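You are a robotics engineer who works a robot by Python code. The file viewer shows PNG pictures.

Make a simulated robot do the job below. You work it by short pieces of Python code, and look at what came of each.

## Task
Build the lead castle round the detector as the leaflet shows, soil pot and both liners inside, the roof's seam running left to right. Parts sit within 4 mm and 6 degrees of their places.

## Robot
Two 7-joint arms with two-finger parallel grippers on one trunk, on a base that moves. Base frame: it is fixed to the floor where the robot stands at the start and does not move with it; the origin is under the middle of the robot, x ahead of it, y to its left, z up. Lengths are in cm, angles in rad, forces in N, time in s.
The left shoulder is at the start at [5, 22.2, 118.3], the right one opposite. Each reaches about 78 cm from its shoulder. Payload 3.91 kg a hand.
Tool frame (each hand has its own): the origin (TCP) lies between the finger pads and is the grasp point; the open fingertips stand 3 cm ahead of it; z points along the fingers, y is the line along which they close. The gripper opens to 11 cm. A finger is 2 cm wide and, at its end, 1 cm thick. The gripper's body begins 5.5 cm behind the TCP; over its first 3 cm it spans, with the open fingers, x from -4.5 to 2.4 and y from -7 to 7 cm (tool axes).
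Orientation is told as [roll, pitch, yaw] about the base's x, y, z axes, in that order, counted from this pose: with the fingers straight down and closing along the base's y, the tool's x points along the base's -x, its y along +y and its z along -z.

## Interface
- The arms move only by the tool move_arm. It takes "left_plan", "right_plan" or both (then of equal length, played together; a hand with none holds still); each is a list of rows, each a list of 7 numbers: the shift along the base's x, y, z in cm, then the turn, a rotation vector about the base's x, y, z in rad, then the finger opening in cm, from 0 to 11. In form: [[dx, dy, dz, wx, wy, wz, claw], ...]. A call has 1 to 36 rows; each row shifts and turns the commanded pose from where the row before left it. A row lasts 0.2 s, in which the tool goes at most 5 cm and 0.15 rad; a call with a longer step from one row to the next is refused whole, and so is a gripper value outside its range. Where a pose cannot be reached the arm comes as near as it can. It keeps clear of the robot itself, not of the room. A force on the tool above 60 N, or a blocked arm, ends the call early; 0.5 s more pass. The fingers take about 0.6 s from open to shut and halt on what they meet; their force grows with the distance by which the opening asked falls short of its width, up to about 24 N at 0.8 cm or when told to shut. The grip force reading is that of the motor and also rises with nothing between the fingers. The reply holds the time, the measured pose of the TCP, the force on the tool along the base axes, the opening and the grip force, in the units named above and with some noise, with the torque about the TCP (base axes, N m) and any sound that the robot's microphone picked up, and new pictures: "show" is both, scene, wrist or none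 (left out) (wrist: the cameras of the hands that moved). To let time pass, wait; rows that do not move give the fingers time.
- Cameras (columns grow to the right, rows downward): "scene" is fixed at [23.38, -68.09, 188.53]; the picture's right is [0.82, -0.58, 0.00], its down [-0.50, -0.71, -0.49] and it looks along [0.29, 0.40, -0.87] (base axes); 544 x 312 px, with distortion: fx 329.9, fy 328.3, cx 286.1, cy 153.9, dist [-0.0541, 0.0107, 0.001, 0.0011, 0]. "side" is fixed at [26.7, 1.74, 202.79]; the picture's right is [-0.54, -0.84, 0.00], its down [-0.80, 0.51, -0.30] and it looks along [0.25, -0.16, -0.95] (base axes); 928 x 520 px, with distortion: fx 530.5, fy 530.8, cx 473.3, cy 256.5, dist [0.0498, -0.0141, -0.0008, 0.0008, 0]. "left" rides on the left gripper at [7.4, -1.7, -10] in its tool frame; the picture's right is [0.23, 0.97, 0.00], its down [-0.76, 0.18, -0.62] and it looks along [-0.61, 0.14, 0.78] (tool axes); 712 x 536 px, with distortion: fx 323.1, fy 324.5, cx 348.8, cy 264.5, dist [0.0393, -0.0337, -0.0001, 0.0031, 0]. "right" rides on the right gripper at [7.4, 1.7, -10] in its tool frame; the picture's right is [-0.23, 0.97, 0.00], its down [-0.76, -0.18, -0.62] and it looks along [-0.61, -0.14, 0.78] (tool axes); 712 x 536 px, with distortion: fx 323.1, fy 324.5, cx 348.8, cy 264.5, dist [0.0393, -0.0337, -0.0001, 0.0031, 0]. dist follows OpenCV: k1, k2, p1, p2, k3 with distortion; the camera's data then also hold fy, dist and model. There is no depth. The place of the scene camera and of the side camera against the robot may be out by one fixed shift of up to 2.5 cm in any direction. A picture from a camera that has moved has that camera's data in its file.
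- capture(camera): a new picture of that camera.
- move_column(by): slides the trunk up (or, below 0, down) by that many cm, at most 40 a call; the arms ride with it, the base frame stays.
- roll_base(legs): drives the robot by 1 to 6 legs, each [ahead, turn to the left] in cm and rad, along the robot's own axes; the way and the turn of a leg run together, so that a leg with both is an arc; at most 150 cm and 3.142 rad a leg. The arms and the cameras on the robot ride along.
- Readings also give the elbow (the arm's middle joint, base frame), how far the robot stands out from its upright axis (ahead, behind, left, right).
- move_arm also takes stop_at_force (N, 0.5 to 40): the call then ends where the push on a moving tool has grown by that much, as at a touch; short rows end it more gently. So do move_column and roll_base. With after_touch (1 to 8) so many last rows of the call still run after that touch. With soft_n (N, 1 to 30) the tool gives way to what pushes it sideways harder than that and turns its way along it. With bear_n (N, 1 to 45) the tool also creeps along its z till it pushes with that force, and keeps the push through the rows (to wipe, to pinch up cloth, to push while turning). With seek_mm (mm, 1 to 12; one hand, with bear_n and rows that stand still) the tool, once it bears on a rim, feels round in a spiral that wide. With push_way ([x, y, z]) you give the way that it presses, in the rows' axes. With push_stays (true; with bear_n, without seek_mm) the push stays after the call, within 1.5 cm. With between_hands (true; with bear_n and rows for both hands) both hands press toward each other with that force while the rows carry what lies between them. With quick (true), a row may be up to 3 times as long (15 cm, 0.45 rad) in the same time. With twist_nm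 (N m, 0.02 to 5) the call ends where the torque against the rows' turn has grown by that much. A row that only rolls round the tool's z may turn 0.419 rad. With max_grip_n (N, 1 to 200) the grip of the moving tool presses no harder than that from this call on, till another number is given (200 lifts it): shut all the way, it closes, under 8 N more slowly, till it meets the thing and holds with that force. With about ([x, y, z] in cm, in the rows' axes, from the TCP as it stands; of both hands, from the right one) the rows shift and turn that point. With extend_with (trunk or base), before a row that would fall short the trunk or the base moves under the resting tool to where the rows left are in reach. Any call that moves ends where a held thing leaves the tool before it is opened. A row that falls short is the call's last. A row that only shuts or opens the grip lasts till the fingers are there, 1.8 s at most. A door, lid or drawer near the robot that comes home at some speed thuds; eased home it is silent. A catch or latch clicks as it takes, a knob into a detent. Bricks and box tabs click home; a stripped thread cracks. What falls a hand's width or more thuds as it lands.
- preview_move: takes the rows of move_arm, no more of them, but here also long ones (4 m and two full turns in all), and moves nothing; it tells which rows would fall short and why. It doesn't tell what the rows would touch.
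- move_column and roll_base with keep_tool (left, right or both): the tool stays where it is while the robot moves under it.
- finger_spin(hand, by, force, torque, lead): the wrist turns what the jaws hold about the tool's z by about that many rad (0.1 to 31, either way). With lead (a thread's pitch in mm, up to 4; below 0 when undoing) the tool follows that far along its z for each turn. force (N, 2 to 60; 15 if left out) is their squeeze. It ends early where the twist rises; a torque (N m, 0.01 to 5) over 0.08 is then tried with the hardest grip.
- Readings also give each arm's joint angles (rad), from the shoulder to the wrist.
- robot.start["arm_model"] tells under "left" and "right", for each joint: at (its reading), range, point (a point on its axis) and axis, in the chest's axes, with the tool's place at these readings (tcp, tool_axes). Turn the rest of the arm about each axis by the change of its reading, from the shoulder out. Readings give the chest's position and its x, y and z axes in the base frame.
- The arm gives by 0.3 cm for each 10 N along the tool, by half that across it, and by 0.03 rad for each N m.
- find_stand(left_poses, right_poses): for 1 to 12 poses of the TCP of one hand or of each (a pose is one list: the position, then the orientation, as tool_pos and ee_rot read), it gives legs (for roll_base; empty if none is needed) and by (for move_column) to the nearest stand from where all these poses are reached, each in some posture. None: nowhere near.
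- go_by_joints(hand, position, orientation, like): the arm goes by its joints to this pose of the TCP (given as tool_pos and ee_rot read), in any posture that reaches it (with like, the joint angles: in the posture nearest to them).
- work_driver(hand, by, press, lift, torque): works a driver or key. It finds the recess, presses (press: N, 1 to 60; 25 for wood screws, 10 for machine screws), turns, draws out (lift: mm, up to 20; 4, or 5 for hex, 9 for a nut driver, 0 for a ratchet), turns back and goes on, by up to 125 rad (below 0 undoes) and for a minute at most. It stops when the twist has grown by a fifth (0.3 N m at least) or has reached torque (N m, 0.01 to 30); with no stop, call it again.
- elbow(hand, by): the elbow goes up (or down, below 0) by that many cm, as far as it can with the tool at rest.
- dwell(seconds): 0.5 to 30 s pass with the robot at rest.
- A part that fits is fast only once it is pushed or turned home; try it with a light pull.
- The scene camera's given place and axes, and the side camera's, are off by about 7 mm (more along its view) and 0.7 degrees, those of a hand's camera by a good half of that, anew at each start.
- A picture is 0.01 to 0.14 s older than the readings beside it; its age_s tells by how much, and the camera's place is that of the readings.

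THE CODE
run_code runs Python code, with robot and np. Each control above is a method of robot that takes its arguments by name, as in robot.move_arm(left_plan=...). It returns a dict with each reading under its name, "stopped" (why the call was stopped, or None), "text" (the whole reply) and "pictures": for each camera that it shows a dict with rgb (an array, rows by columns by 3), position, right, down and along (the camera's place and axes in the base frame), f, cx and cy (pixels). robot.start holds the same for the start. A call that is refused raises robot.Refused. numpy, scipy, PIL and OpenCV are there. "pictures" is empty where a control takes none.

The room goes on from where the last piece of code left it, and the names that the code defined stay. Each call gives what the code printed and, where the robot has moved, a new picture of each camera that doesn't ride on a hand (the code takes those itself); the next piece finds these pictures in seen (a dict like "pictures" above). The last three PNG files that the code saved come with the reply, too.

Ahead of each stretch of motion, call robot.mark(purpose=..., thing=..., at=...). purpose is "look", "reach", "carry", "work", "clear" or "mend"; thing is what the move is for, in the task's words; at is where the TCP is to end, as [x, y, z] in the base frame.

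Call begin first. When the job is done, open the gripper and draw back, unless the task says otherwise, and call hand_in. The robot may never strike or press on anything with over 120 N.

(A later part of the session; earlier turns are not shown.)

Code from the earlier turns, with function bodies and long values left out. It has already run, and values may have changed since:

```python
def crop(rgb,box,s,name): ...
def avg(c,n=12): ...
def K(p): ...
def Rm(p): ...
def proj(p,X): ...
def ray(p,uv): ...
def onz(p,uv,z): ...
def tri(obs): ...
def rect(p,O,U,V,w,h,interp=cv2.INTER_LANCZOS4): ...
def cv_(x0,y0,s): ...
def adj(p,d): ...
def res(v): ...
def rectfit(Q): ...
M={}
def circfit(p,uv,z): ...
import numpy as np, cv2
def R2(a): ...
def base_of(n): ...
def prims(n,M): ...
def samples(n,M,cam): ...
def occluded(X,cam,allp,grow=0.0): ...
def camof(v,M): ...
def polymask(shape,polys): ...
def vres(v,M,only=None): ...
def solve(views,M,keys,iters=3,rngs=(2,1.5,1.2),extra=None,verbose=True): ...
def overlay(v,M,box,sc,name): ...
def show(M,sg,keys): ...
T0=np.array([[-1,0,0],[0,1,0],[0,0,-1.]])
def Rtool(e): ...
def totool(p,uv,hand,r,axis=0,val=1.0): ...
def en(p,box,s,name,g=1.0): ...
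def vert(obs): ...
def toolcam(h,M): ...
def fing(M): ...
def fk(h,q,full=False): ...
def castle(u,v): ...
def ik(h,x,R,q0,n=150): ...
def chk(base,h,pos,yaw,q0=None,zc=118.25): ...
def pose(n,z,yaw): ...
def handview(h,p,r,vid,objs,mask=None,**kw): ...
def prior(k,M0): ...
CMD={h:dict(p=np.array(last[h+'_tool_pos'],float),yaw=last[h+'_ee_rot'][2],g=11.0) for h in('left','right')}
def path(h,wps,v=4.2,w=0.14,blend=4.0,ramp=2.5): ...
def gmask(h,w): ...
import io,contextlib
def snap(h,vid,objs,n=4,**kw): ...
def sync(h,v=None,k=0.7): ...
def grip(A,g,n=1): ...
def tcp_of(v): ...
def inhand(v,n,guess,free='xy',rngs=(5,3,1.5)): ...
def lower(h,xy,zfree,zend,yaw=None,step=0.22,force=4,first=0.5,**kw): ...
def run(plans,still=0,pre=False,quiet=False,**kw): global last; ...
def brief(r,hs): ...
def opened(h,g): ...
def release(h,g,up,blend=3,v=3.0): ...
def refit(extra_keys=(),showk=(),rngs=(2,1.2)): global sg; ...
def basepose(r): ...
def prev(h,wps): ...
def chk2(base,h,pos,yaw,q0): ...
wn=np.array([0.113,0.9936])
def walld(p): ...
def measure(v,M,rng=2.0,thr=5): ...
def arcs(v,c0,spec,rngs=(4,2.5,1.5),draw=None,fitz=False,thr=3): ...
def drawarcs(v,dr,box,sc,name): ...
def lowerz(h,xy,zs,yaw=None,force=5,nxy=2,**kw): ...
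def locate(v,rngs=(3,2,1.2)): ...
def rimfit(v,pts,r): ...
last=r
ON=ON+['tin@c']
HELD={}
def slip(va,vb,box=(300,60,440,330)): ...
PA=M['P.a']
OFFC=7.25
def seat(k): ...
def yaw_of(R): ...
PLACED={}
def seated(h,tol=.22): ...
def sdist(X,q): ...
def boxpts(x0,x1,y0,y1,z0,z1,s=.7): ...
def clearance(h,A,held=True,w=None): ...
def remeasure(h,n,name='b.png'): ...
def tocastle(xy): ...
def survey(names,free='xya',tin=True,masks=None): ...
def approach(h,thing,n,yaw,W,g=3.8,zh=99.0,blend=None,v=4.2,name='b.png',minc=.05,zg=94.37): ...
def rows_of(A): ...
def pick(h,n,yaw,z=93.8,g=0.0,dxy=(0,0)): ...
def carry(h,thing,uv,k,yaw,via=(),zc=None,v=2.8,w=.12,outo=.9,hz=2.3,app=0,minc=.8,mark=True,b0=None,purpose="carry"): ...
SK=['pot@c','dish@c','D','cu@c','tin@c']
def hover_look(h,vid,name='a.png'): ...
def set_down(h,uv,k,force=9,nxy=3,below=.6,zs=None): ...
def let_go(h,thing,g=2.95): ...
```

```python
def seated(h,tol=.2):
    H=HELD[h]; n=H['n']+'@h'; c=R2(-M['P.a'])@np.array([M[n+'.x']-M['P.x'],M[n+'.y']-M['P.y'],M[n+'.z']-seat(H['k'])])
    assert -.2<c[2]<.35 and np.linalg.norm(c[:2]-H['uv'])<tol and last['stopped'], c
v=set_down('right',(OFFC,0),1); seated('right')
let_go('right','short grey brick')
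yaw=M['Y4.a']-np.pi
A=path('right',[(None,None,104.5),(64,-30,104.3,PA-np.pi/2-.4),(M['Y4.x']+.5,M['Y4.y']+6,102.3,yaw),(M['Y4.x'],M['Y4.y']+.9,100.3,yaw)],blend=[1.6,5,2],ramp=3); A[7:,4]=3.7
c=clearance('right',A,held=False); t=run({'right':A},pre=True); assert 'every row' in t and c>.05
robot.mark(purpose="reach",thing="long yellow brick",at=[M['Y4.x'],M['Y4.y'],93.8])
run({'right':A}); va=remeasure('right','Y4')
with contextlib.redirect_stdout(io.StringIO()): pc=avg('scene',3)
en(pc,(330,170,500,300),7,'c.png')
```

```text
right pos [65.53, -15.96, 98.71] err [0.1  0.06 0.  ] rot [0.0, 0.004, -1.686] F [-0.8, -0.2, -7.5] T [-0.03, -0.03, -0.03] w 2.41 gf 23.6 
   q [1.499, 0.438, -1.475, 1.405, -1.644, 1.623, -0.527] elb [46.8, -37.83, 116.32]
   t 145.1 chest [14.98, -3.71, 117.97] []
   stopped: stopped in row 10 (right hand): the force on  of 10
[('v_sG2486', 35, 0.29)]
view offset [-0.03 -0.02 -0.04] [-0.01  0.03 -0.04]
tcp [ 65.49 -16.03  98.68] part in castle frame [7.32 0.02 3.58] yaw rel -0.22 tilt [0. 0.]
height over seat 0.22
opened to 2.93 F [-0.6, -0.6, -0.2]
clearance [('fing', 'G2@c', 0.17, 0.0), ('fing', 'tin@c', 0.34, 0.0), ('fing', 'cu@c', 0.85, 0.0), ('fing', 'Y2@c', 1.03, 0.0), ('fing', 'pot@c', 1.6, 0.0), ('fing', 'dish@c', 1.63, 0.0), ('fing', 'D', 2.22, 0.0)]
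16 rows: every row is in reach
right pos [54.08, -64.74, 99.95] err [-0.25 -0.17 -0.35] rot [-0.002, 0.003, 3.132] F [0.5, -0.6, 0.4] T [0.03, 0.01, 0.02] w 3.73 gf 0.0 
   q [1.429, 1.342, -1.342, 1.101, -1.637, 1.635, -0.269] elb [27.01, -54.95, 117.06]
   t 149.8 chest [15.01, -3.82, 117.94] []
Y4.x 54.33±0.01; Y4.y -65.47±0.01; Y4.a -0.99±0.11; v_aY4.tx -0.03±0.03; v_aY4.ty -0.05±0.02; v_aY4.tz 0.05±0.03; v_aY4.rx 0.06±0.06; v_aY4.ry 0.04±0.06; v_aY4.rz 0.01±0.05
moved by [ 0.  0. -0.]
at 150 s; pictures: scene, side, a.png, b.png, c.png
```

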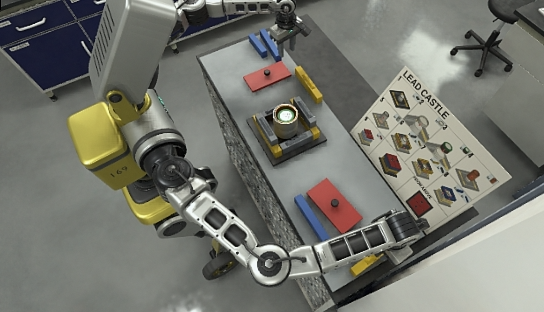

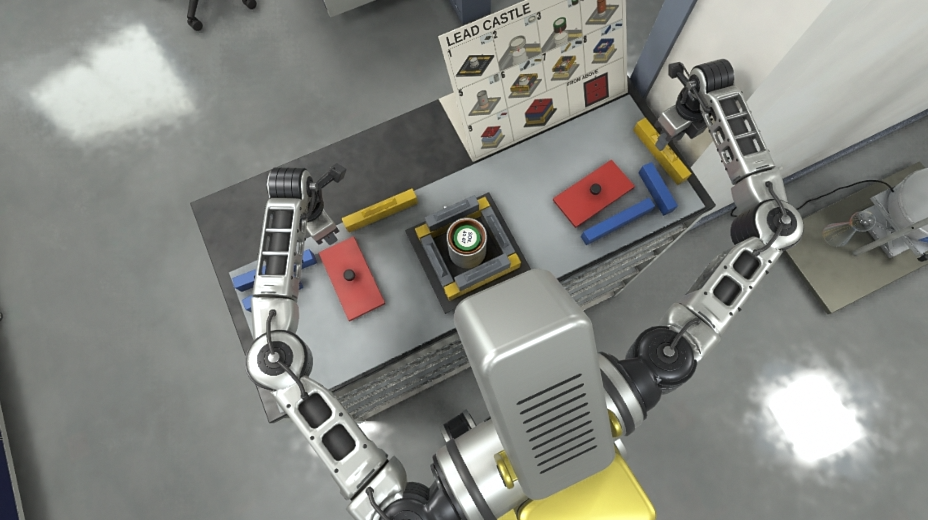

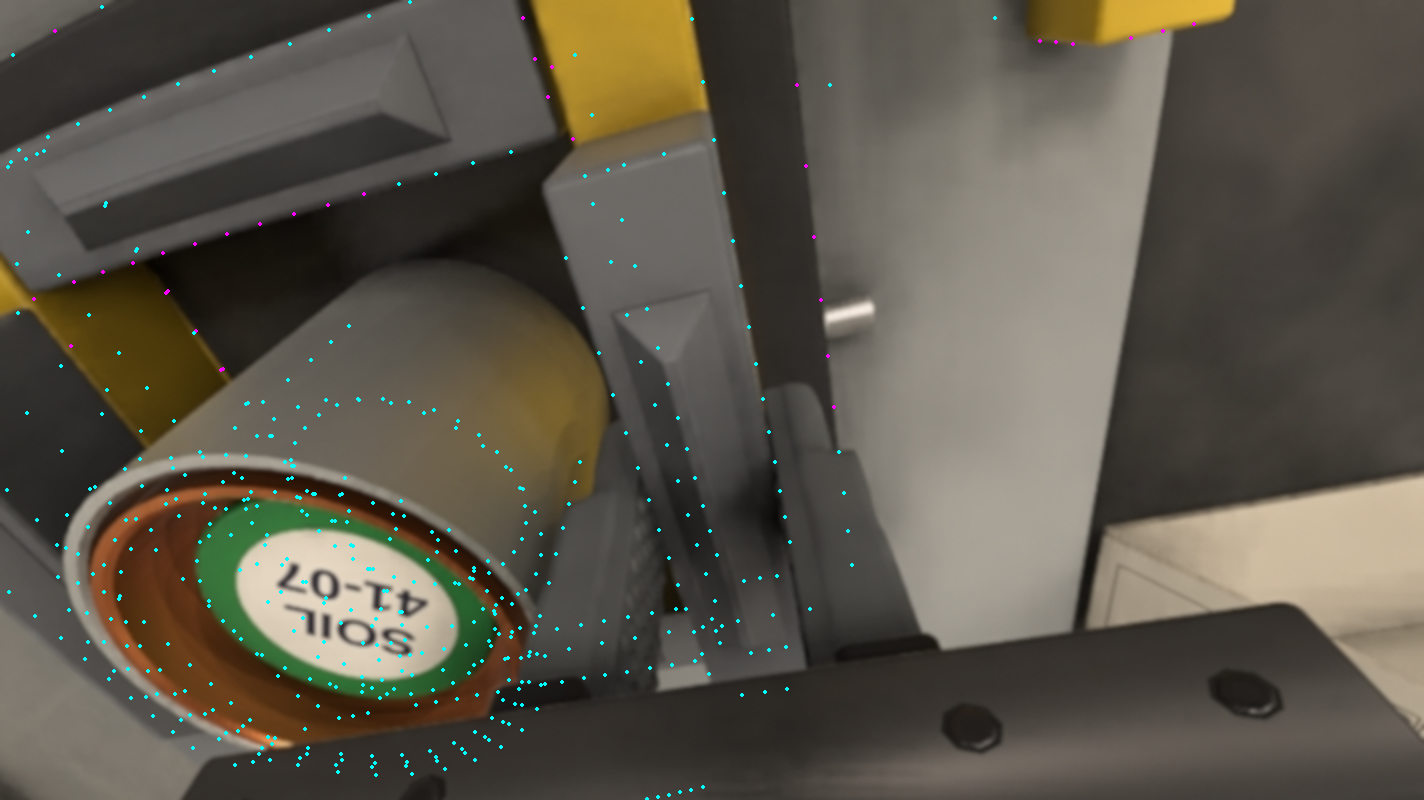

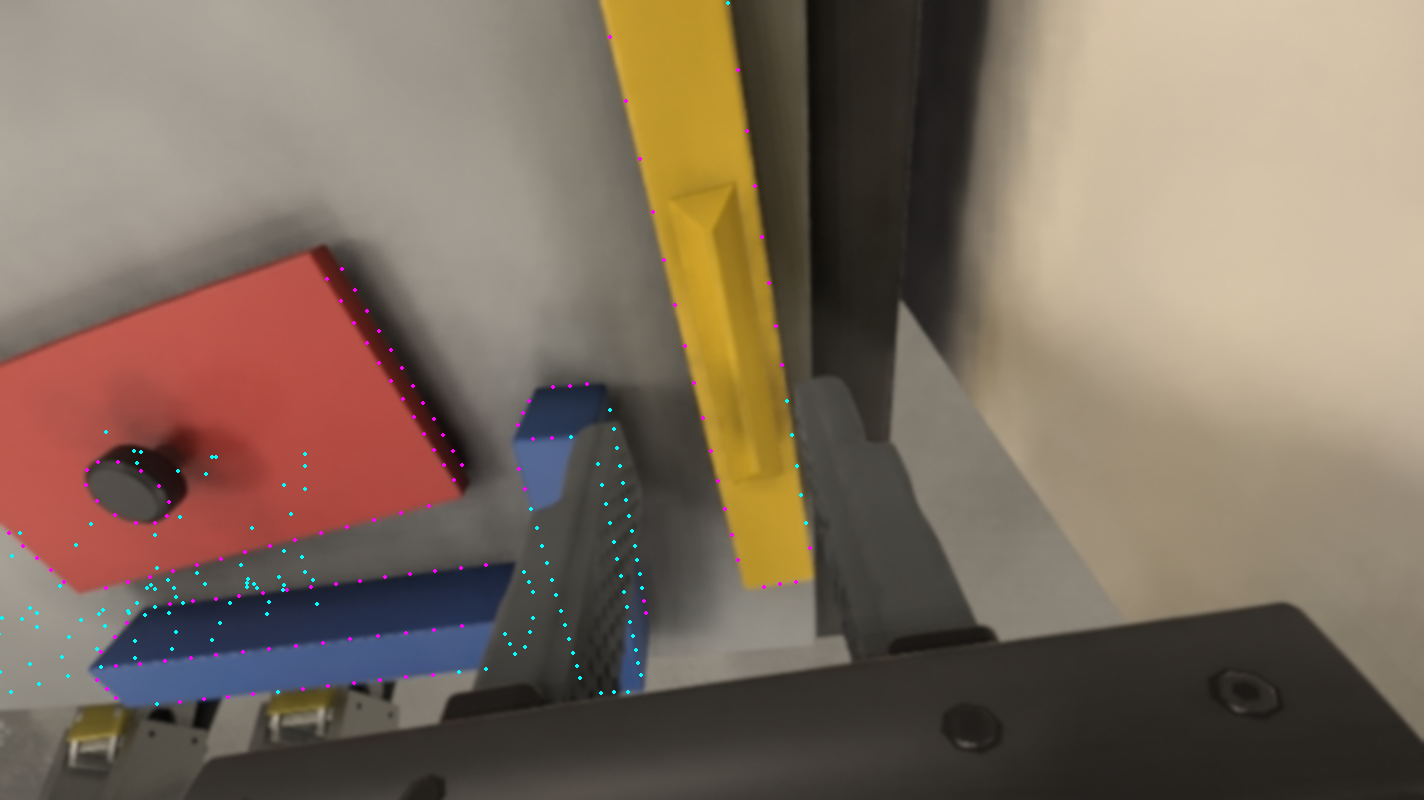

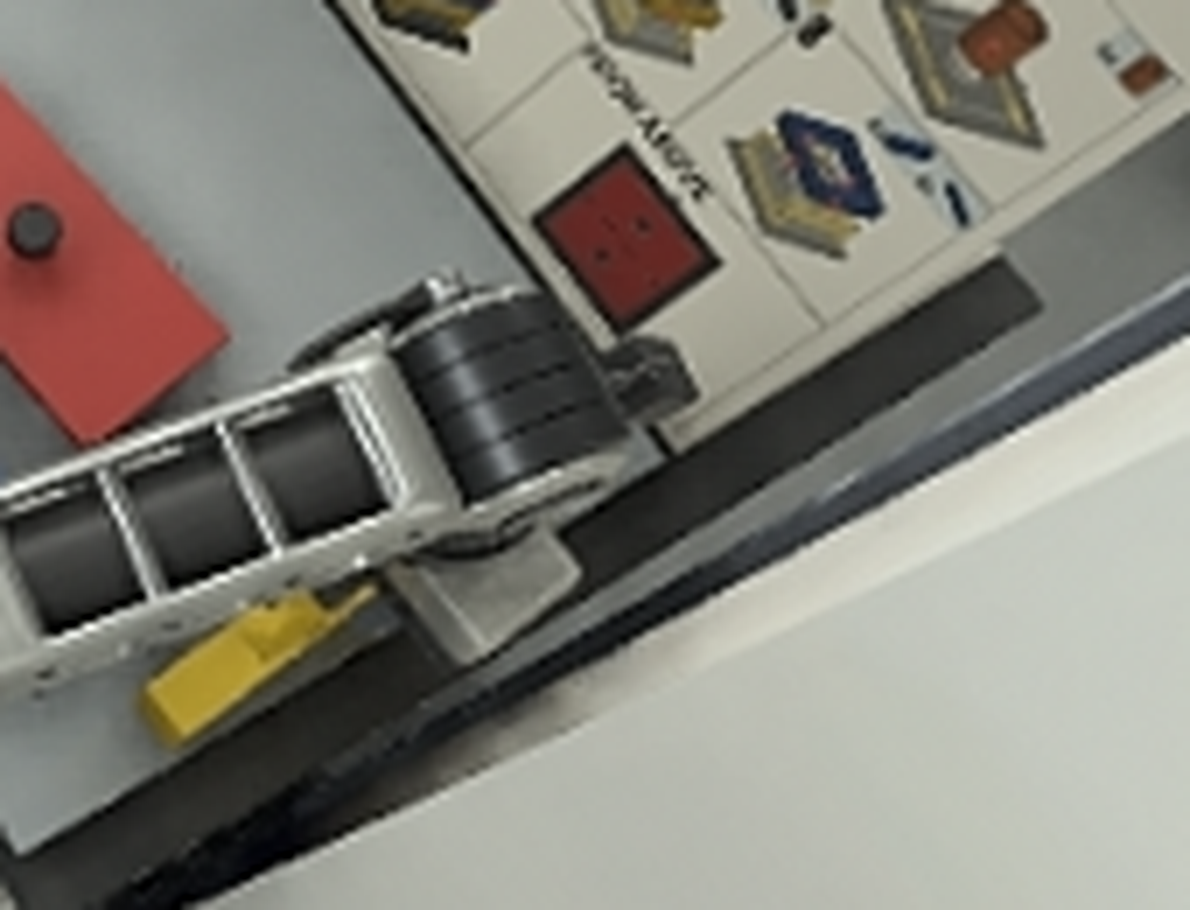

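```python
g6=cv_(330,170,7); cs=camof(dict(id='s',cam='scene',p=pc),M)
for z in (108,112,116):
    Q=onz(cs,[g6(470,665),g6(580,578)],z); print(z,Q.round(1).tolist(),((Q[:,:2]-[48.73,-72.71])@wn).round(2))
gap=min(((onz(cs,[g6(470,665),g6(580,578)],108)[:,:2]-[48.73,-72.71])@wn)); assert gap>1.4
vg=pick('right','Y4',M['Y4.a']-np.pi)
v=carry('right','long yellow brick',(0,-OFFC),1,PA-np.pi,via=[(None,M['Y4.y']+.2,99.0),(55.5,-45,100.0,PA-np.pi),(56.6,-30,101.6)])
```

```text
108 [[51.7, -70.4, 108.0], [56.8, -70.5, 108.0]] [2.64 3.13]
112 [[50.2, -70.2, 112.0], [55.1, -70.3, 112.0]] [2.63 3.1 ]
116 [[48.8, -70.1, 116.0], [53.4, -70.2, 116.0]] [2.62 3.06]
clearance [('fing', 'Y4', 0.64, 2.8), ('fing', 'B4', 1.26, 5.0), ('body', 'wall', 1.42, 3.0), ('fing', 'wall', 4.39, 3.0), ('body', 'Y4', 5.22, 5.0), ('body', 'B4', 5.94, 5.0), ('fing', 'R2', 7.41, 5.0)]
right pos [54.77, -65.45, 93.67] err [ 0.44  0.02 -0.13] rot [0.001, 0.004, 3.127] F [0.5, -2.2, 0.6] T [0.08, 0.09, 0.15] w 2.42 gf 24.1 
   q [1.316, 1.295, -1.414, 1.016, -1.581, 1.456, -0.3] elb [27.86, -54.55, 116.24]
   t 152.0 chest [14.97, -3.77, 118.09] []
[('v_gY4502', 69, 0.24)]
view offset [-0.07 -0.01  0.05] [0.02 0.06 0.03]
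offset in tool [-0.32  0.03  3.82]
clearance [('part', 'G2@c', 1.07, 18.0), ('part', 'G3@c', 1.07, 18.0), ('fing', 'tin@c', 1.52, 18.0), ('body', 'wall', 1.54, 0.0), ('part', 'G4@c', 1.58, 18.0), ('fing', 'cu@c', 1.9, 18.0), ('part', 'B4', 1.97, 2.2)]
20 rows: every row is in reach
right pos [57.49, -23.07, 100.67] err [ 0.16  0.08 -0.1 ] rot [0.004, 0.006, 3.026] F [0.1, -0.7, -16.2] T [0.02, -0.05, 0.0] w 2.42 gf 23.8 
   q [1.494, 0.787, -1.424, 1.857, -1.604, 1.676, 1.147] elb [41.14, -46.21, 116.92]
   t 156.6 chest [15.03, -3.72, 118.21] []
[('v_hY4508', 78, 0.23)]
view offset [-0.02 -0.04 -0.03] [-0.07  0.01  0.02]
tcp [ 57.42 -23.13 100.7 ] part in castle frame [-0.22 -8.14  5.6 ] yaw rel -0.08 tilt [ 0.01 -0.  ]
at 157 s; pictures: scene, side, a.png, b.png
```

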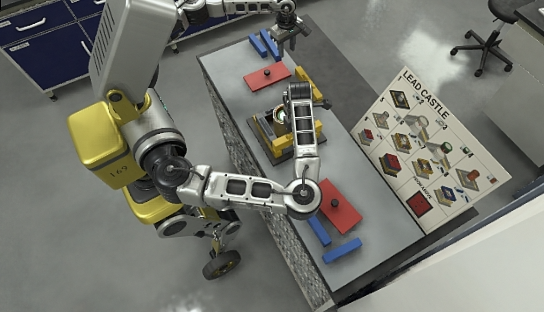

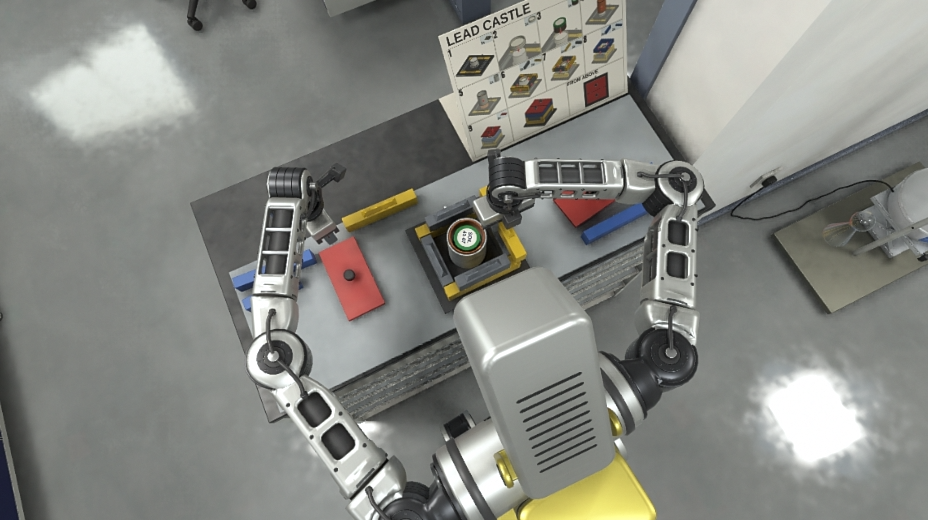

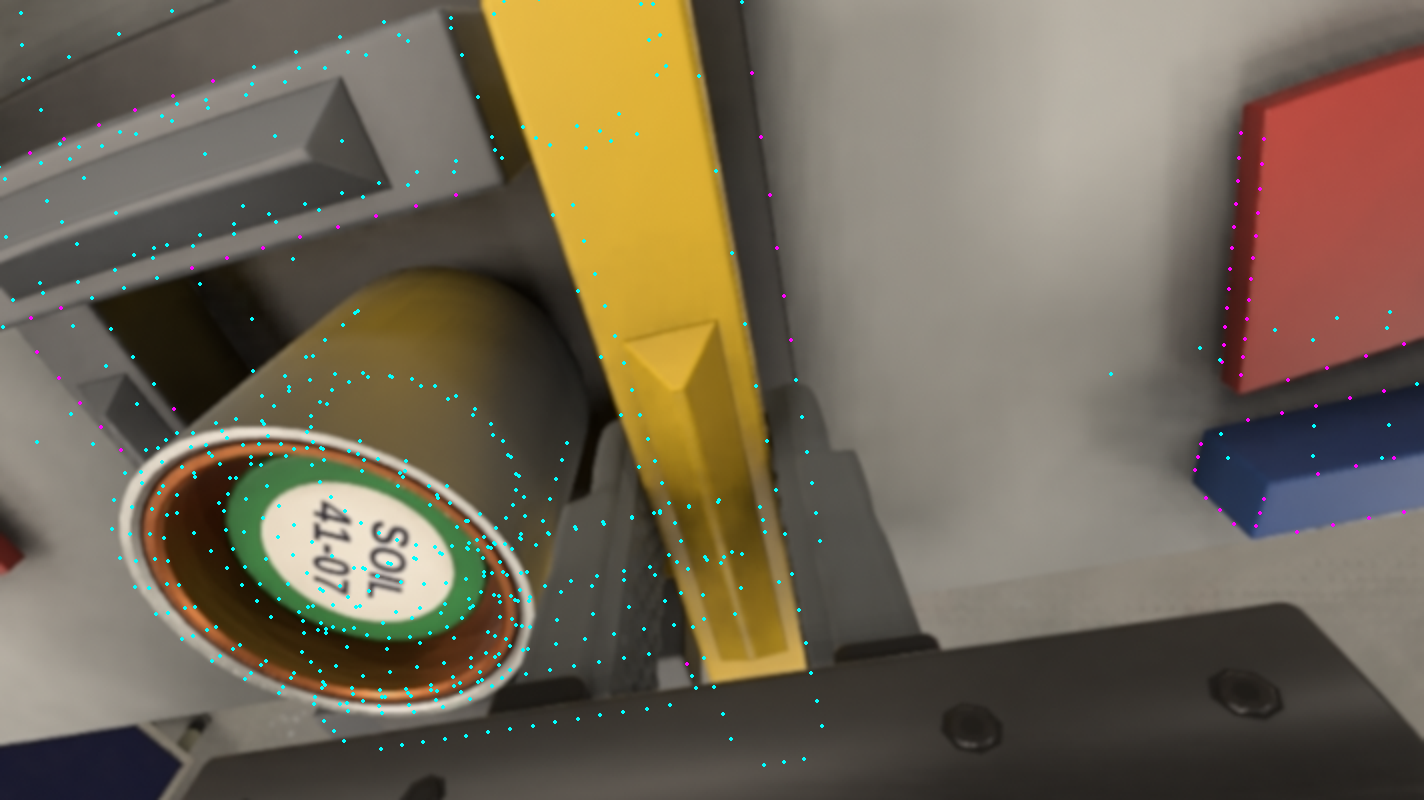

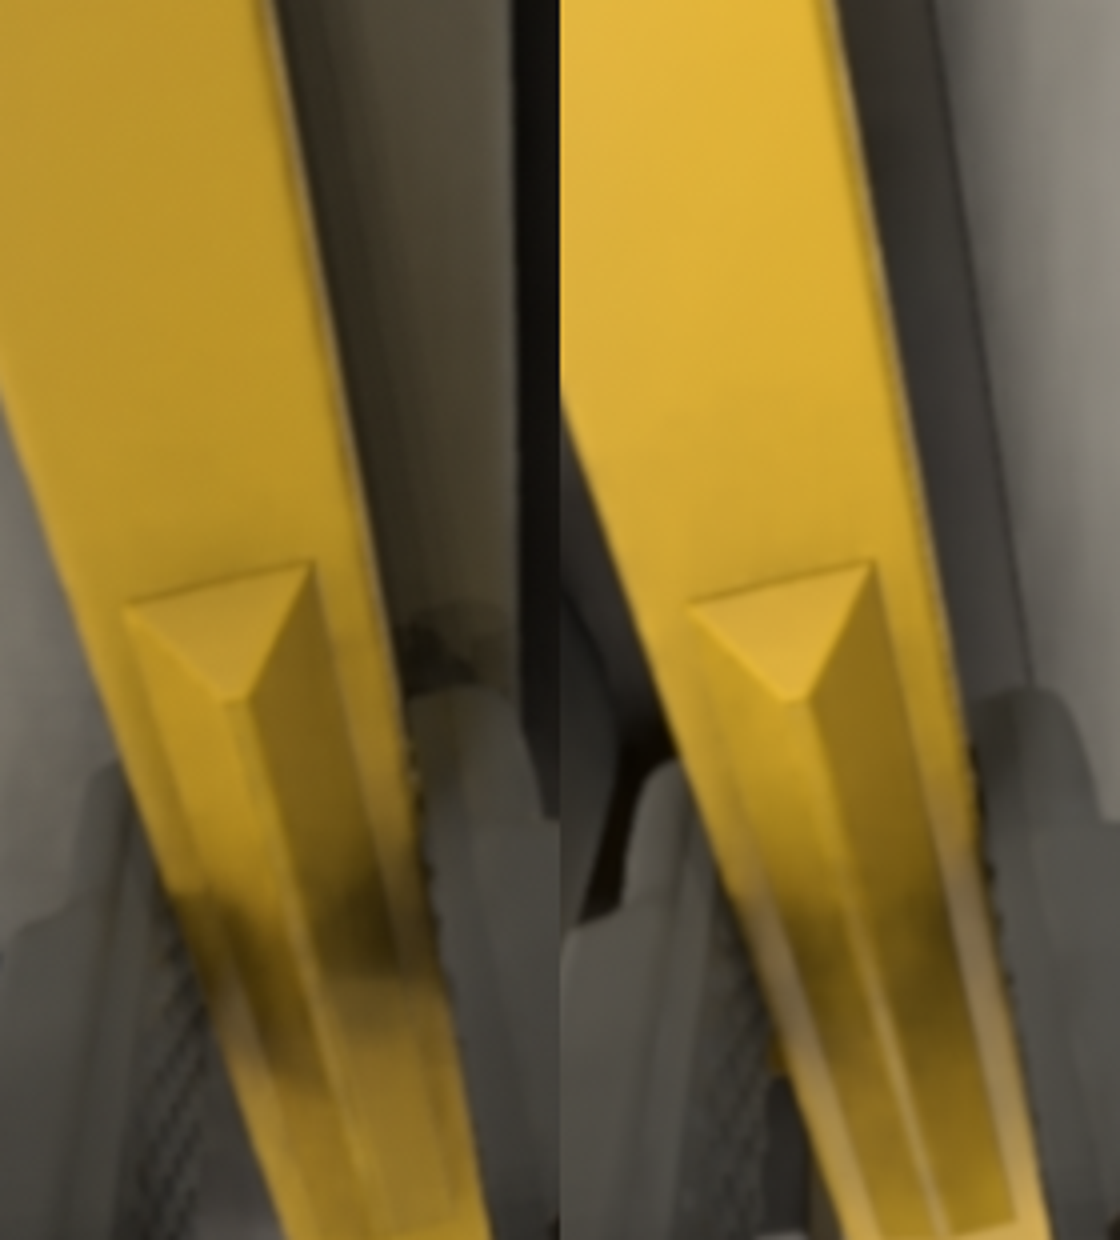

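```python
import inspect
v=set_down('right',(0,-OFFC-.02),1,force=12); print(last['stopped'], last['right_ft_force'])
```

```text
right pos [57.83, -22.28, 98.72] err [0.08 0.02 0.  ] rot [0.004, 0.001, 3.026] F [-1.2, 0.0, -14.3] T [0.04, 0.08, 0.0] w 2.42 gf 24.1 
   q [1.459, 0.759, -1.445, 1.84, -1.641, 1.642, 1.155] elb [41.67, -45.99, 115.73]
   t 159.1 chest [15.03, -3.71, 118.19] []
   stopped: stopped in row 9 (right hand): the force on t of 9
[('v_sY4518', 77, 0.32)]
view offset [-0.01 -0.01 -0.03] [-0.07  0.01 -0.07]
tcp [ 57.81 -22.3   98.68] part in castle frame [ 0.06 -7.28  3.58] yaw rel -0.22 tilt [ 0. -0.]
height over seat 0.21
stopped in row 9 (right hand): the force on the tool changed by as much as was asked; the commanded pose now lies on the row's line, as far along as the tool got [-1.2, 0.0, -14.3]
at 159 s; pictures: scene, side, a.png
```

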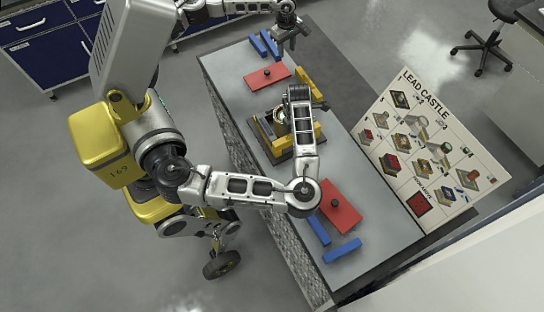

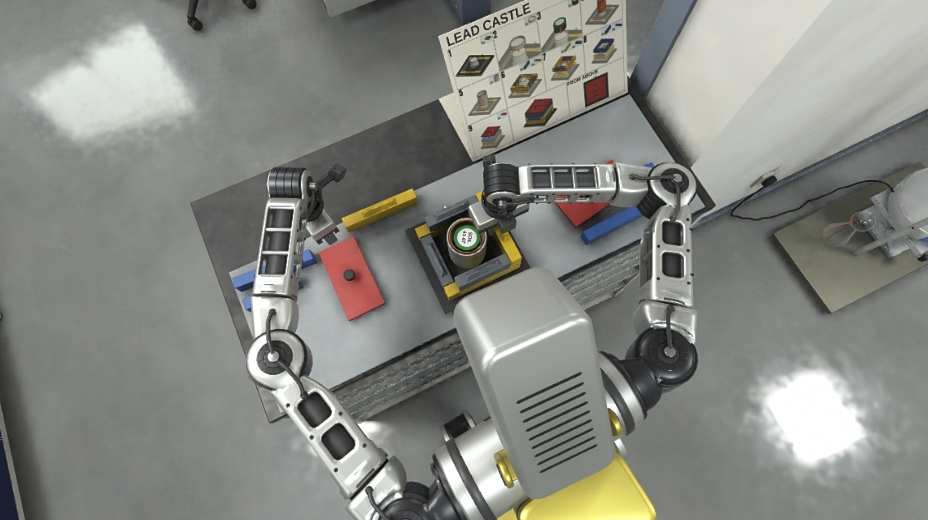

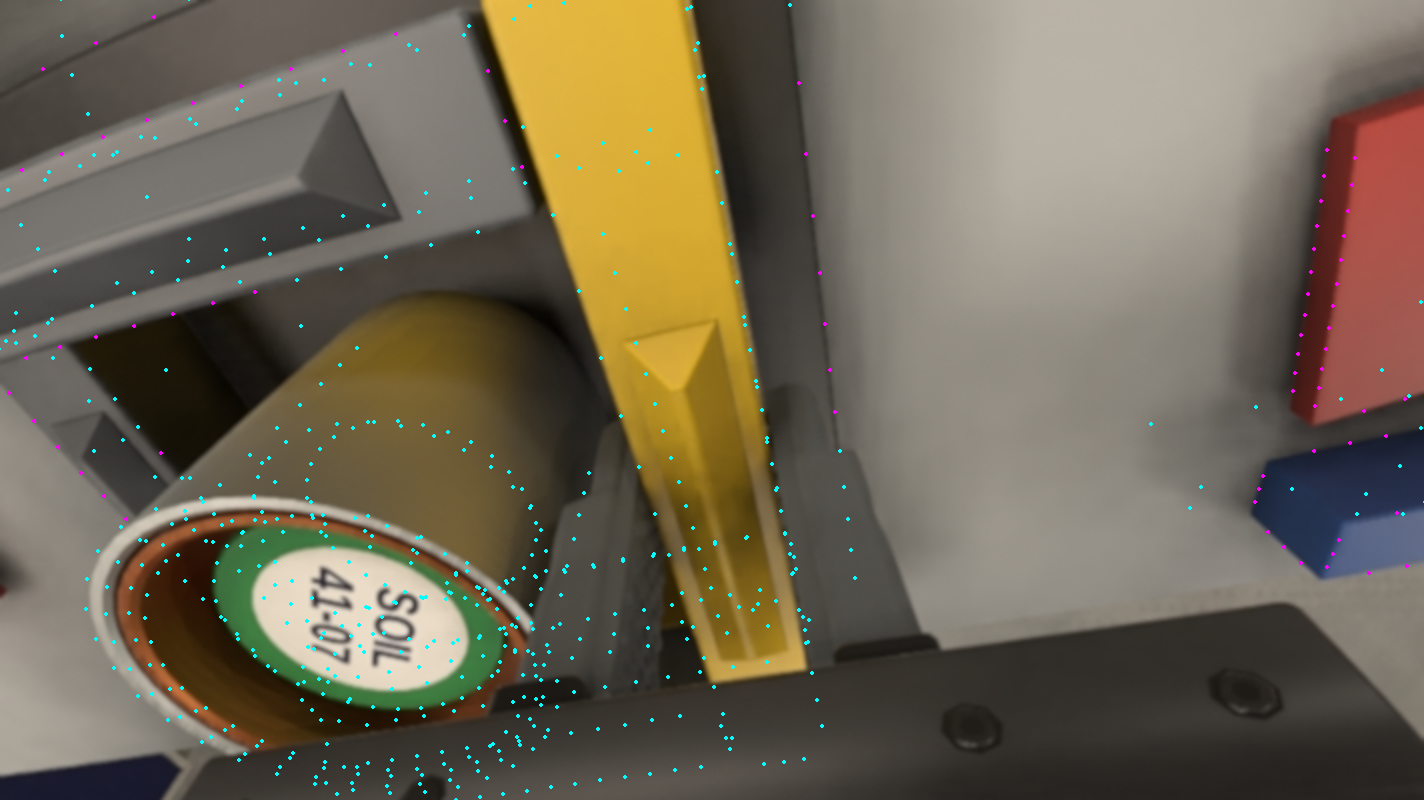

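```python
seated('right'); out=let_go('right','long yellow brick')
ch=np.array([14.97,-3.8]); 
pk=ch+R2(.2)[:2,:2]@(np.array([M['B4.x'],M['B4.y']])-ch); print(pk, M['B4.a']-np.pi+.2)
c=CMD['right']['p']
A=path('right',[(c[0]+out[0]*.15,c[1]+out[1]*.15,103.6),(pk[0],pk[1],101.5,M['B4.a']-np.pi+.2)],blend=1.5,v=4.2)
far=np.linalg.norm(A[:,:2]-[M['P.x'],M['P.y']],axis=1)>12.5; i=min(np.argmax(far)+1,len(A)-2); A[i:,4]=3.6
print(clearance('right',A,held=False)); run({'right':A},pre=True); print(A.round(2))
```

```text
opened to 2.93 F [0.3, 0.9, 0.2]
[ 57.65 -51.35] -3.1058313724262425
clearance [('fing', 'Y4@c', 0.16, 1.2), ('fing', 'tin@c', 0.37, 0.0), ('fing', 'cu@c', 0.76, 0.0), ('fing', 'G4@c', 1.06, 0.0), ('fing', 'pot@c', 1.61, 0.0), ('fing', 'dish@c', 1.68, 0.0), ('fing', 'D', 2.16, 0.0)]
0.16034803892574967
10 rows: every row is in reach
[[ 57.8  -22.35  98.68  -3.26   2.95]
 [ 57.8  -22.39 100.    -3.26   2.95]
 [ 57.78 -22.65 102.93  -3.26   2.95]
 [ 57.76 -26.56 103.3   -3.24   2.95]
 [ 57.75 -30.66 103.01  -3.21   2.95]
 [ 57.73 -34.77 102.71  -3.19   3.6 ]
 [ 57.71 -38.87 102.41  -3.17   3.6 ]
 [ 57.69 -42.97 102.11  -3.15   3.6 ]
 [ 57.67 -47.08 101.81  -3.13   3.6 ]
 [ 57.66 -50.03 101.6   -3.11   3.6 ]
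 [ 57.65 -51.35 101.5   -3.11   3.6 ]]
at 160 s; pictures: scene, side
```

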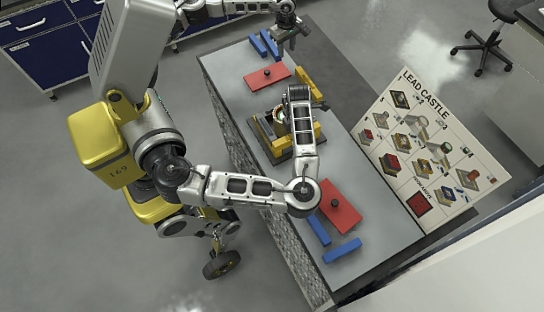

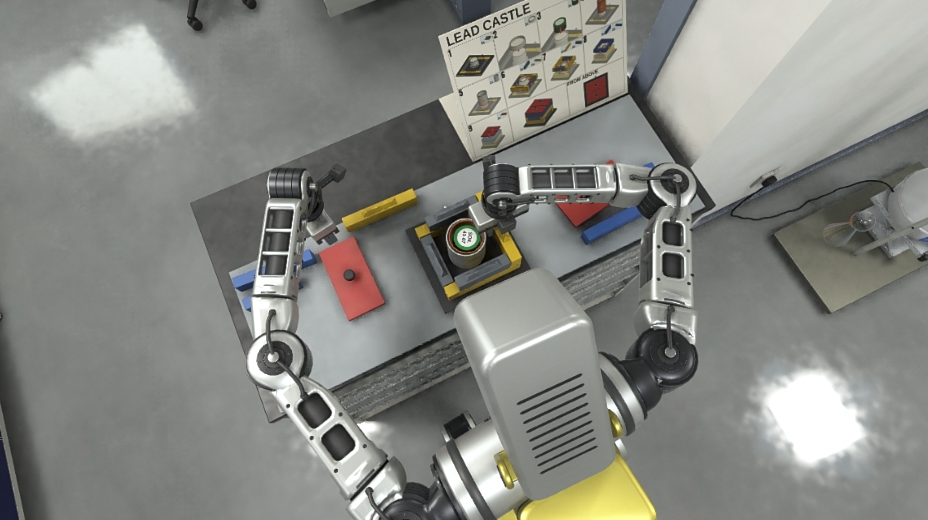

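```python
robot.mark(purpose="clear",thing="long yellow brick",at=[*pk,101.5])
r=run({'right':A}); assert not r['stopped']
us,uc,M2=survey(['Y4@c','G3@c','G2@c'])
print(M['Y1.x'],M['Y1.y'],np.degrees(M['Y1.a']))
```

```text
right pos [57.72, -51.16, 101.32] err [ 0.07  0.19 -0.18] rot [-0.001, 0.01, -3.105] F [0.4, -0.6, -0.2] T [0.05, -0.01, 0.0] w 3.62 gf 0.2 
   q [1.44, 1.271, -1.332, 1.491, -1.62, 1.67, 0.143] elb [28.67, -54.55, 117.57]
   t 162.2 chest [14.92, -3.73, 118.28] []
[('s_a', 63, 0.1), ('s_b', 102, 0.16)]
Y4@c off its place [0.18 0.02] dz 0.0 yaw -0.0 ± 0.1 0.04
G3@c off its place [ 0.07 -0.22] dz 0.0 yaw 0.09 ± 0.05 0.1
G2@c off its place [ 0.13 -0.16] dz 0.0 yaw -0.08 ± 0.04 0.13
grey liner off the axis [-0.05  0.28] r 3.94
pot off the axis [ 0.14 -0.03]
76.64271136672319 -3.533616254992017 82.54874832017882
at 162 s; pictures: scene, side
```

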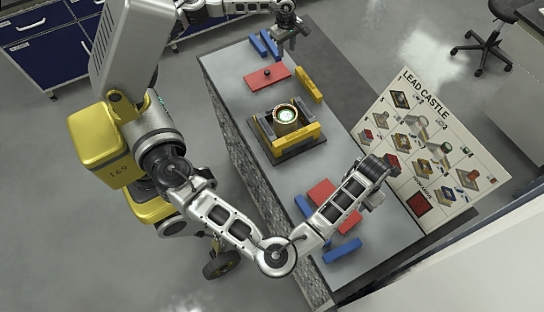

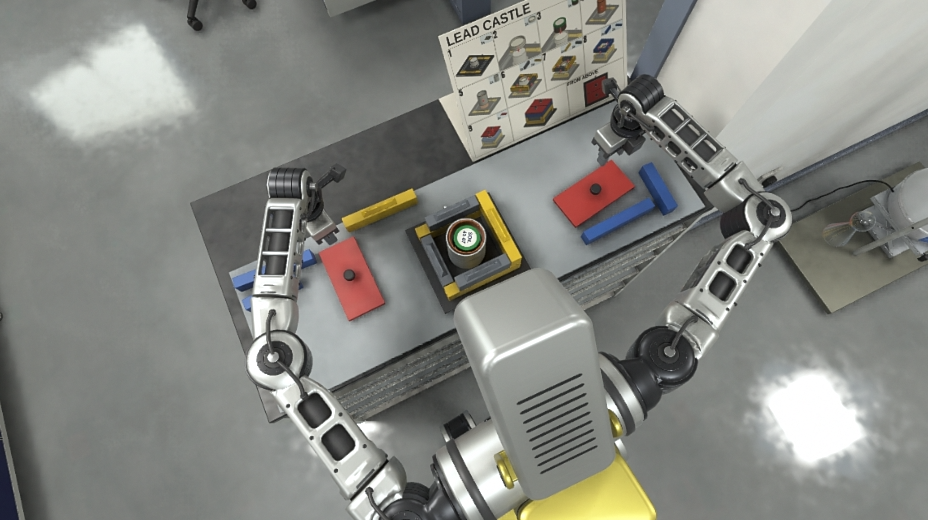

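```python
robot.mark(purpose="reach",thing="long yellow brick",at=[M['Y1.x'],M['Y1.y'],93.8])
old={h:last[h+'_ee_rot'][2] for h in('left','right')}
r=robot.roll_base(legs=[[0,-0.20]]); last=r; print(r['stopped'], r['robot x, y, heading'], r['chest position'])
for h in('left','right'):
    CMD[h]['p']=np.array(r[h+'_tool_pos'],float); y=r[h+'_ee_rot'][2]; CMD[h]['yaw']=y+2*np.pi*np.round((CMD[h]['yaw']-.2-y)/(2*np.pi)); print(h,CMD[h],r[h+'_elbow'])
v=remeasure('left','Y1'); print(CMD['left'])
```

```text
None [14.66, -3.85, -0.227] [14.91, -3.75, 118.28]
left {'p': array([ 76.26,  -3.09, 102.1 ]), 'yaw': np.float64(1.447), 'g': np.float64(4.2)} [54.38, 15.56, 120.93]
right {'p': array([ 47.64, -58.57, 101.28]), 'yaw': np.float64(-3.3021853071795864), 'g': np.float64(3.6)} [18.9, -55.96, 117.21]
Y1.x 76.64±0.01; Y1.y -3.53±0.01; Y1.a 82.52±0.09; v_aY1.tx 0.09±0.03; v_aY1.ty -0.05±0.03; v_aY1.tz 0.01±0.04; v_aY1.rx 0.02±0.06; v_aY1.ry -0.01±0.06; v_aY1.rz 0.05±0.06
moved by [-0.  0. -0.]
{'p': array([ 76.45,  -3.19, 102.18]), 'yaw': np.float64(1.443333508409264), 'g': np.float64(4.2)}
at 164 s; pictures: scene, side, b.png
```

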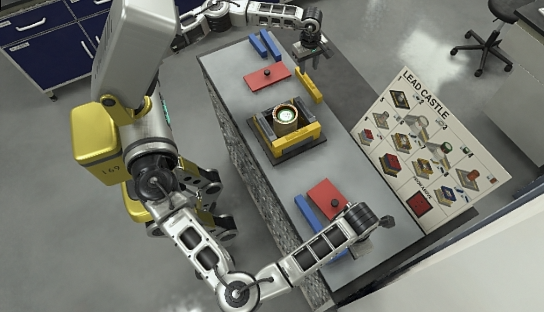

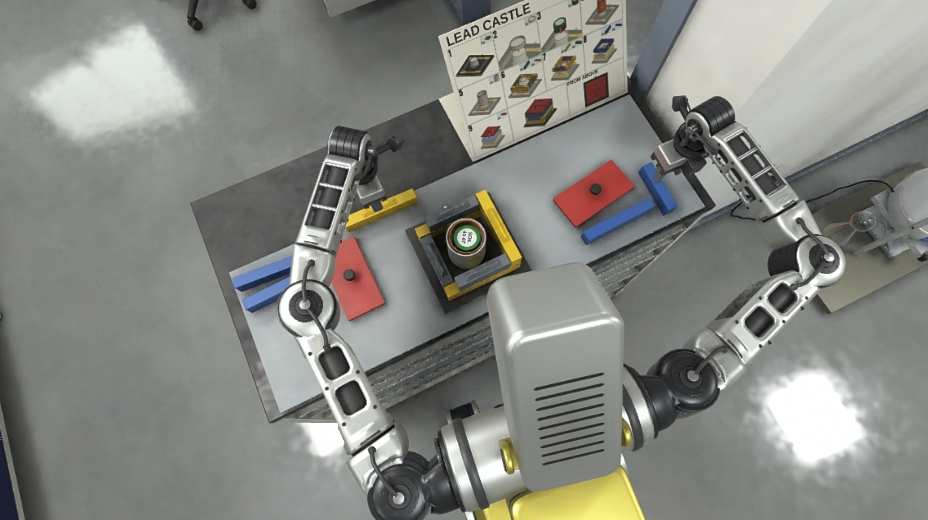

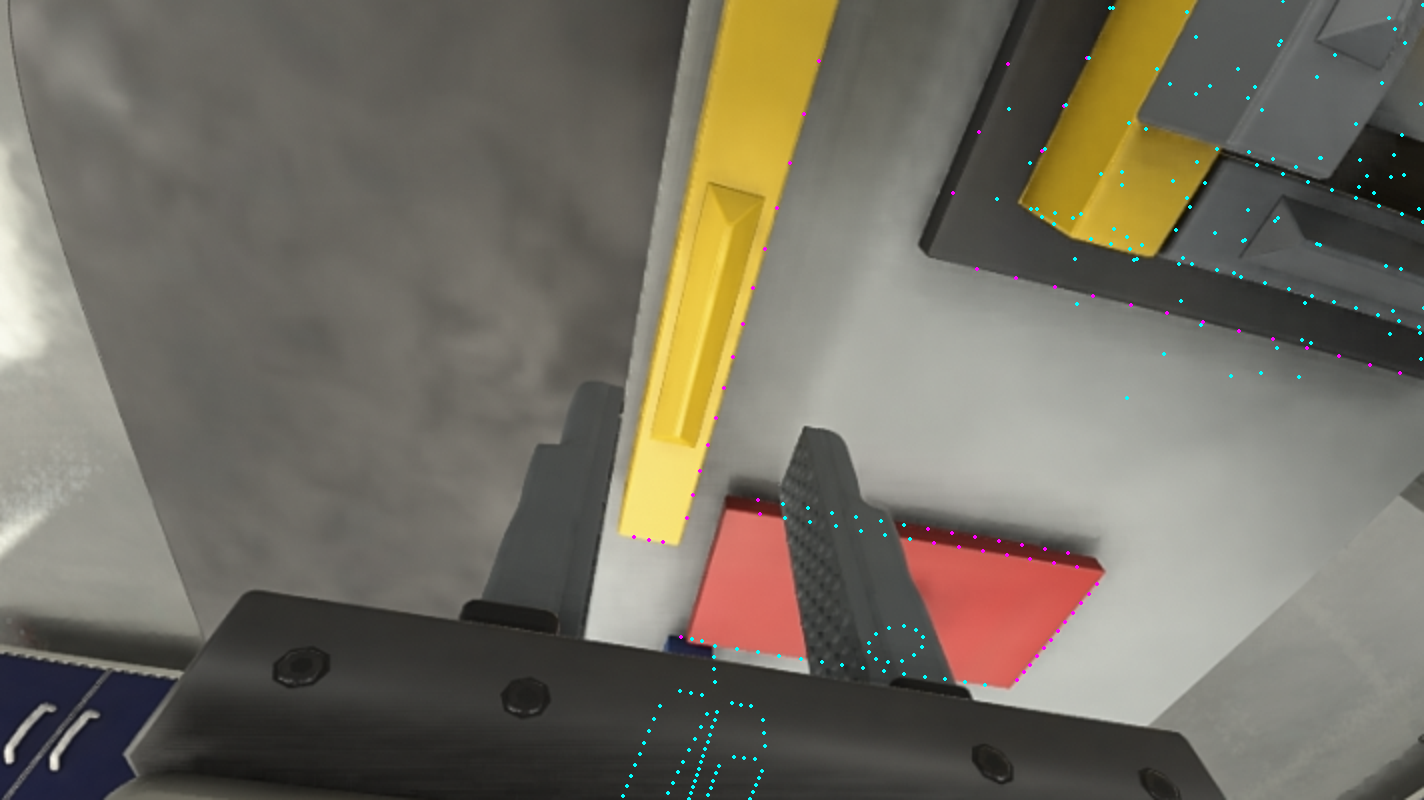

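```python
yaw=M['Y1.a']
A=path('left',[(M['Y1.x'],M['Y1.y'],97.8,yaw),(M['Y1.x'],M['Y1.y'],93.8,yaw)],v=2.8,blend=1)
t=run({'left':A},pre=True); assert 'every row' in t
vg=pick('left','Y1',yaw)
H=HELD['left']; u=np.array([0,OFFC+.02]); zs_=seat(1)+H['off'][2]
hv=castle(0,OFFC+.92); ap=castle(1,OFFC+5.5)
W=[(None,None,100.5),(ap[0]+3,ap[1],zs_+3.0,M['P.a']+.25),(hv[0],hv[1],zs_+3.0,M['P.a']),(hv[0],hv[1],zs_+2.3,M['P.a'])]
A=path('left',W,blend=[1.8,3,.8],v=2.8,w=.12,ramp=3.5); clearance('left',A[2:]); run({'left':A},pre=True); print(A.round(2))
```

```text
5 rows: every row is in reach
clearance [('fing', 'Y1', 0.91, 3.3), ('fing', 'P', 3.99, 4.6), ('body', 'Y1', 5.22, 5.0), ('body', 'Y2@c', 5.95, 5.0), ('body', 'G2@c', 6.05, 5.0), ('fing', 'Y2@c', 6.4, 4.1), ('fing', 'R1', 6.71, 4.6)]
left pos [76.64, -3.34, 93.73] err [-0.    0.19 -0.07] rot [-0.001, -0.002, 1.445] F [3.7, 0.5, -0.5] T [-0.01, 0.07, -0.04] w 2.43 gf 24.2 
   q [1.539, 0.237, -1.747, 0.782, -1.464, 1.417, -0.929] elb [54.78, 14.88, 116.73]
   t 165.9 chest [14.96, -3.72, 118.28] []
code32:28: RuntimeWarning: invalid value encountered in cast
  ii=np.clip(uv.round().astype(int),0,[W-1,H-1]); ok&=~v['mask'][ii[:,1],ii[:,0]]
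[('v_gY1534', 19, 0.26)]
view offset [ 0.01 -0.02 -0.02] [-0.01 -0.01  0.01]
offset in tool [ 0.18 -0.02  3.77]
clearance [('part', 'G2@c', -0.42, 6.5), ('part', 'G3@c', 1.07, 17.0), ('fing', 'tin@c', 1.14, 17.0), ('part', 'G1@c', 1.58, 17.0), ('part', 'R1', 1.82, 0.0), ('fing', 'cu@c', 1.98, 17.0), ('part', 'Y2@c', 2.3, 17.0)]
19 rows: every row is in reach
[[ 76.64  -3.4   93.77   1.44   0.  ]
 [ 76.64  -3.4   94.37   1.44   0.  ]
 [ 76.64  -3.4   95.72   1.44   0.  ]
 [ 76.64  -3.4   97.83   1.44   0.  ]
 [ 76.12  -3.36 100.14   1.39   0.  ]
 [ 75.    -3.28 100.61   1.28   0.  ]
 [ 73.87  -3.2  100.7    1.16   0.  ]
 [ 72.74  -3.12 100.77   1.05   0.  ]
 [ 71.61  -3.05 100.85   0.94   0.  ]
 [ 70.49  -2.97 100.93   0.82   0.  ]
 [ 69.36  -2.89 101.01   0.71   0.  ]
 [ 68.23  -2.81 101.09   0.6    0.  ]
 [ 67.1   -2.73 101.17   0.48   0.  ]
 [ 65.96  -2.68 101.25   0.37   0.  ]
 [ 64.74  -2.82 101.32   0.26   0.  ]
 [ 63.38  -3.27 101.38   0.15   0.  ]
 [ 61.73  -4.39 101.41   0.03   0.  ]
 [ 60.22  -5.87 101.42  -0.05   0.  ]
 [ 59.28  -6.8  101.26  -0.1    0.  ]
 [ 59.15  -6.93 100.72  -0.11   0.  ]]
at 166 s; pictures: scene, side
```

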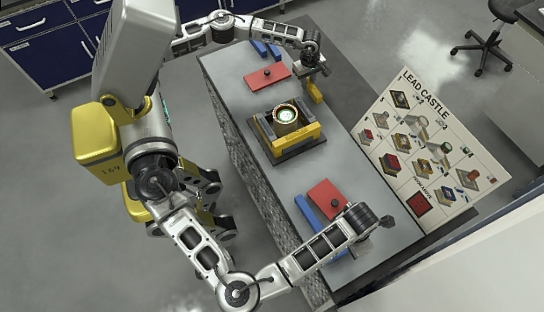

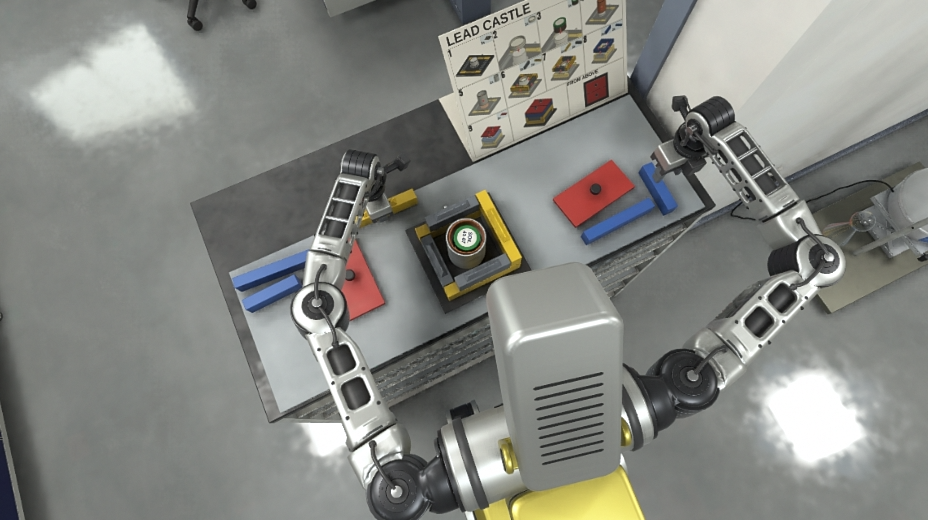

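```python
PA=M['P.a']
for via in ([(None,None,100.5),(69.5,0.3,101.2,.45),(61.5,-2.2,101.4,PA)],
            [(None,None,101),(70,0.0,101.4,.5),(61.5,-3,101.4,PA)]):
    W=via+[(hv[0],hv[1],zs_+3.0,PA),(hv[0],hv[1],zs_+2.3,PA)]
    A=path('left',W,blend=[1.8,3,3,.8],v=2.8,w=.12,ramp=3.5); clearance('left',A[2:]); run({'left':A},pre=True)
print(A.round(2))
```

```text
clearance [('part', 'G2@c', 1.07, 18.0), ('part', 'G3@c', 1.07, 18.0), ('fing', 'tin@c', 1.14, 18.0), ('part', 'G1@c', 1.58, 18.0), ('part', 'R1', 1.83, 0.0), ('fing', 'cu@c', 1.98, 18.0), ('part', 'Y2@c', 2.3, 18.0)]
20 rows: every row is in reach
clearance [('part', 'G2@c', 1.07, 18.0), ('part', 'G3@c', 1.07, 18.0), ('fing', 'tin@c', 1.14, 18.0), ('part', 'G1@c', 1.58, 18.0), ('part', 'R1', 1.83, 0.0), ('fing', 'cu@c', 1.98, 18.0), ('part', 'Y2@c', 2.3, 18.0)]
20 rows: every row is in reach
[[ 76.64  -3.4   93.77   1.44   0.  ]
 [ 76.64  -3.4   94.38   1.44   0.  ]
 [ 76.64  -3.4   95.77   1.44   0.  ]
 [ 76.64  -3.4   97.92   1.44   0.  ]
 [ 76.35  -3.25 100.41   1.4    0.  ]
 [ 75.54  -2.83 101.01   1.28   0.  ]
 [ 74.72  -2.42 101.12   1.17   0.  ]
 [ 73.91  -2.   101.16   1.05   0.  ]
 [ 73.09  -1.58 101.21   0.94   0.  ]
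 [ 72.27  -1.18 101.26   0.82   0.  ]
 [ 71.38  -0.85 101.31   0.71   0.  ]
 [ 70.4   -0.64 101.35   0.59   0.  ]
 [ 69.3   -0.58 101.38   0.48   0.  ]
 [ 68.    -0.76 101.4    0.36   0.  ]
 [ 66.46  -1.25 101.4    0.25   0.  ]
 [ 64.86  -1.82 101.4    0.13   0.  ]
 [ 63.19  -2.48 101.4    0.01   0.  ]
 [ 61.2   -3.85 101.4   -0.09   0.  ]
 [ 59.95  -5.6  101.41  -0.11   0.  ]
 [ 59.25  -6.76 101.27  -0.11   0.  ]
 [ 59.15  -6.93 100.72  -0.11   0.  ]]
at 166 s; pictures: scene, side
```

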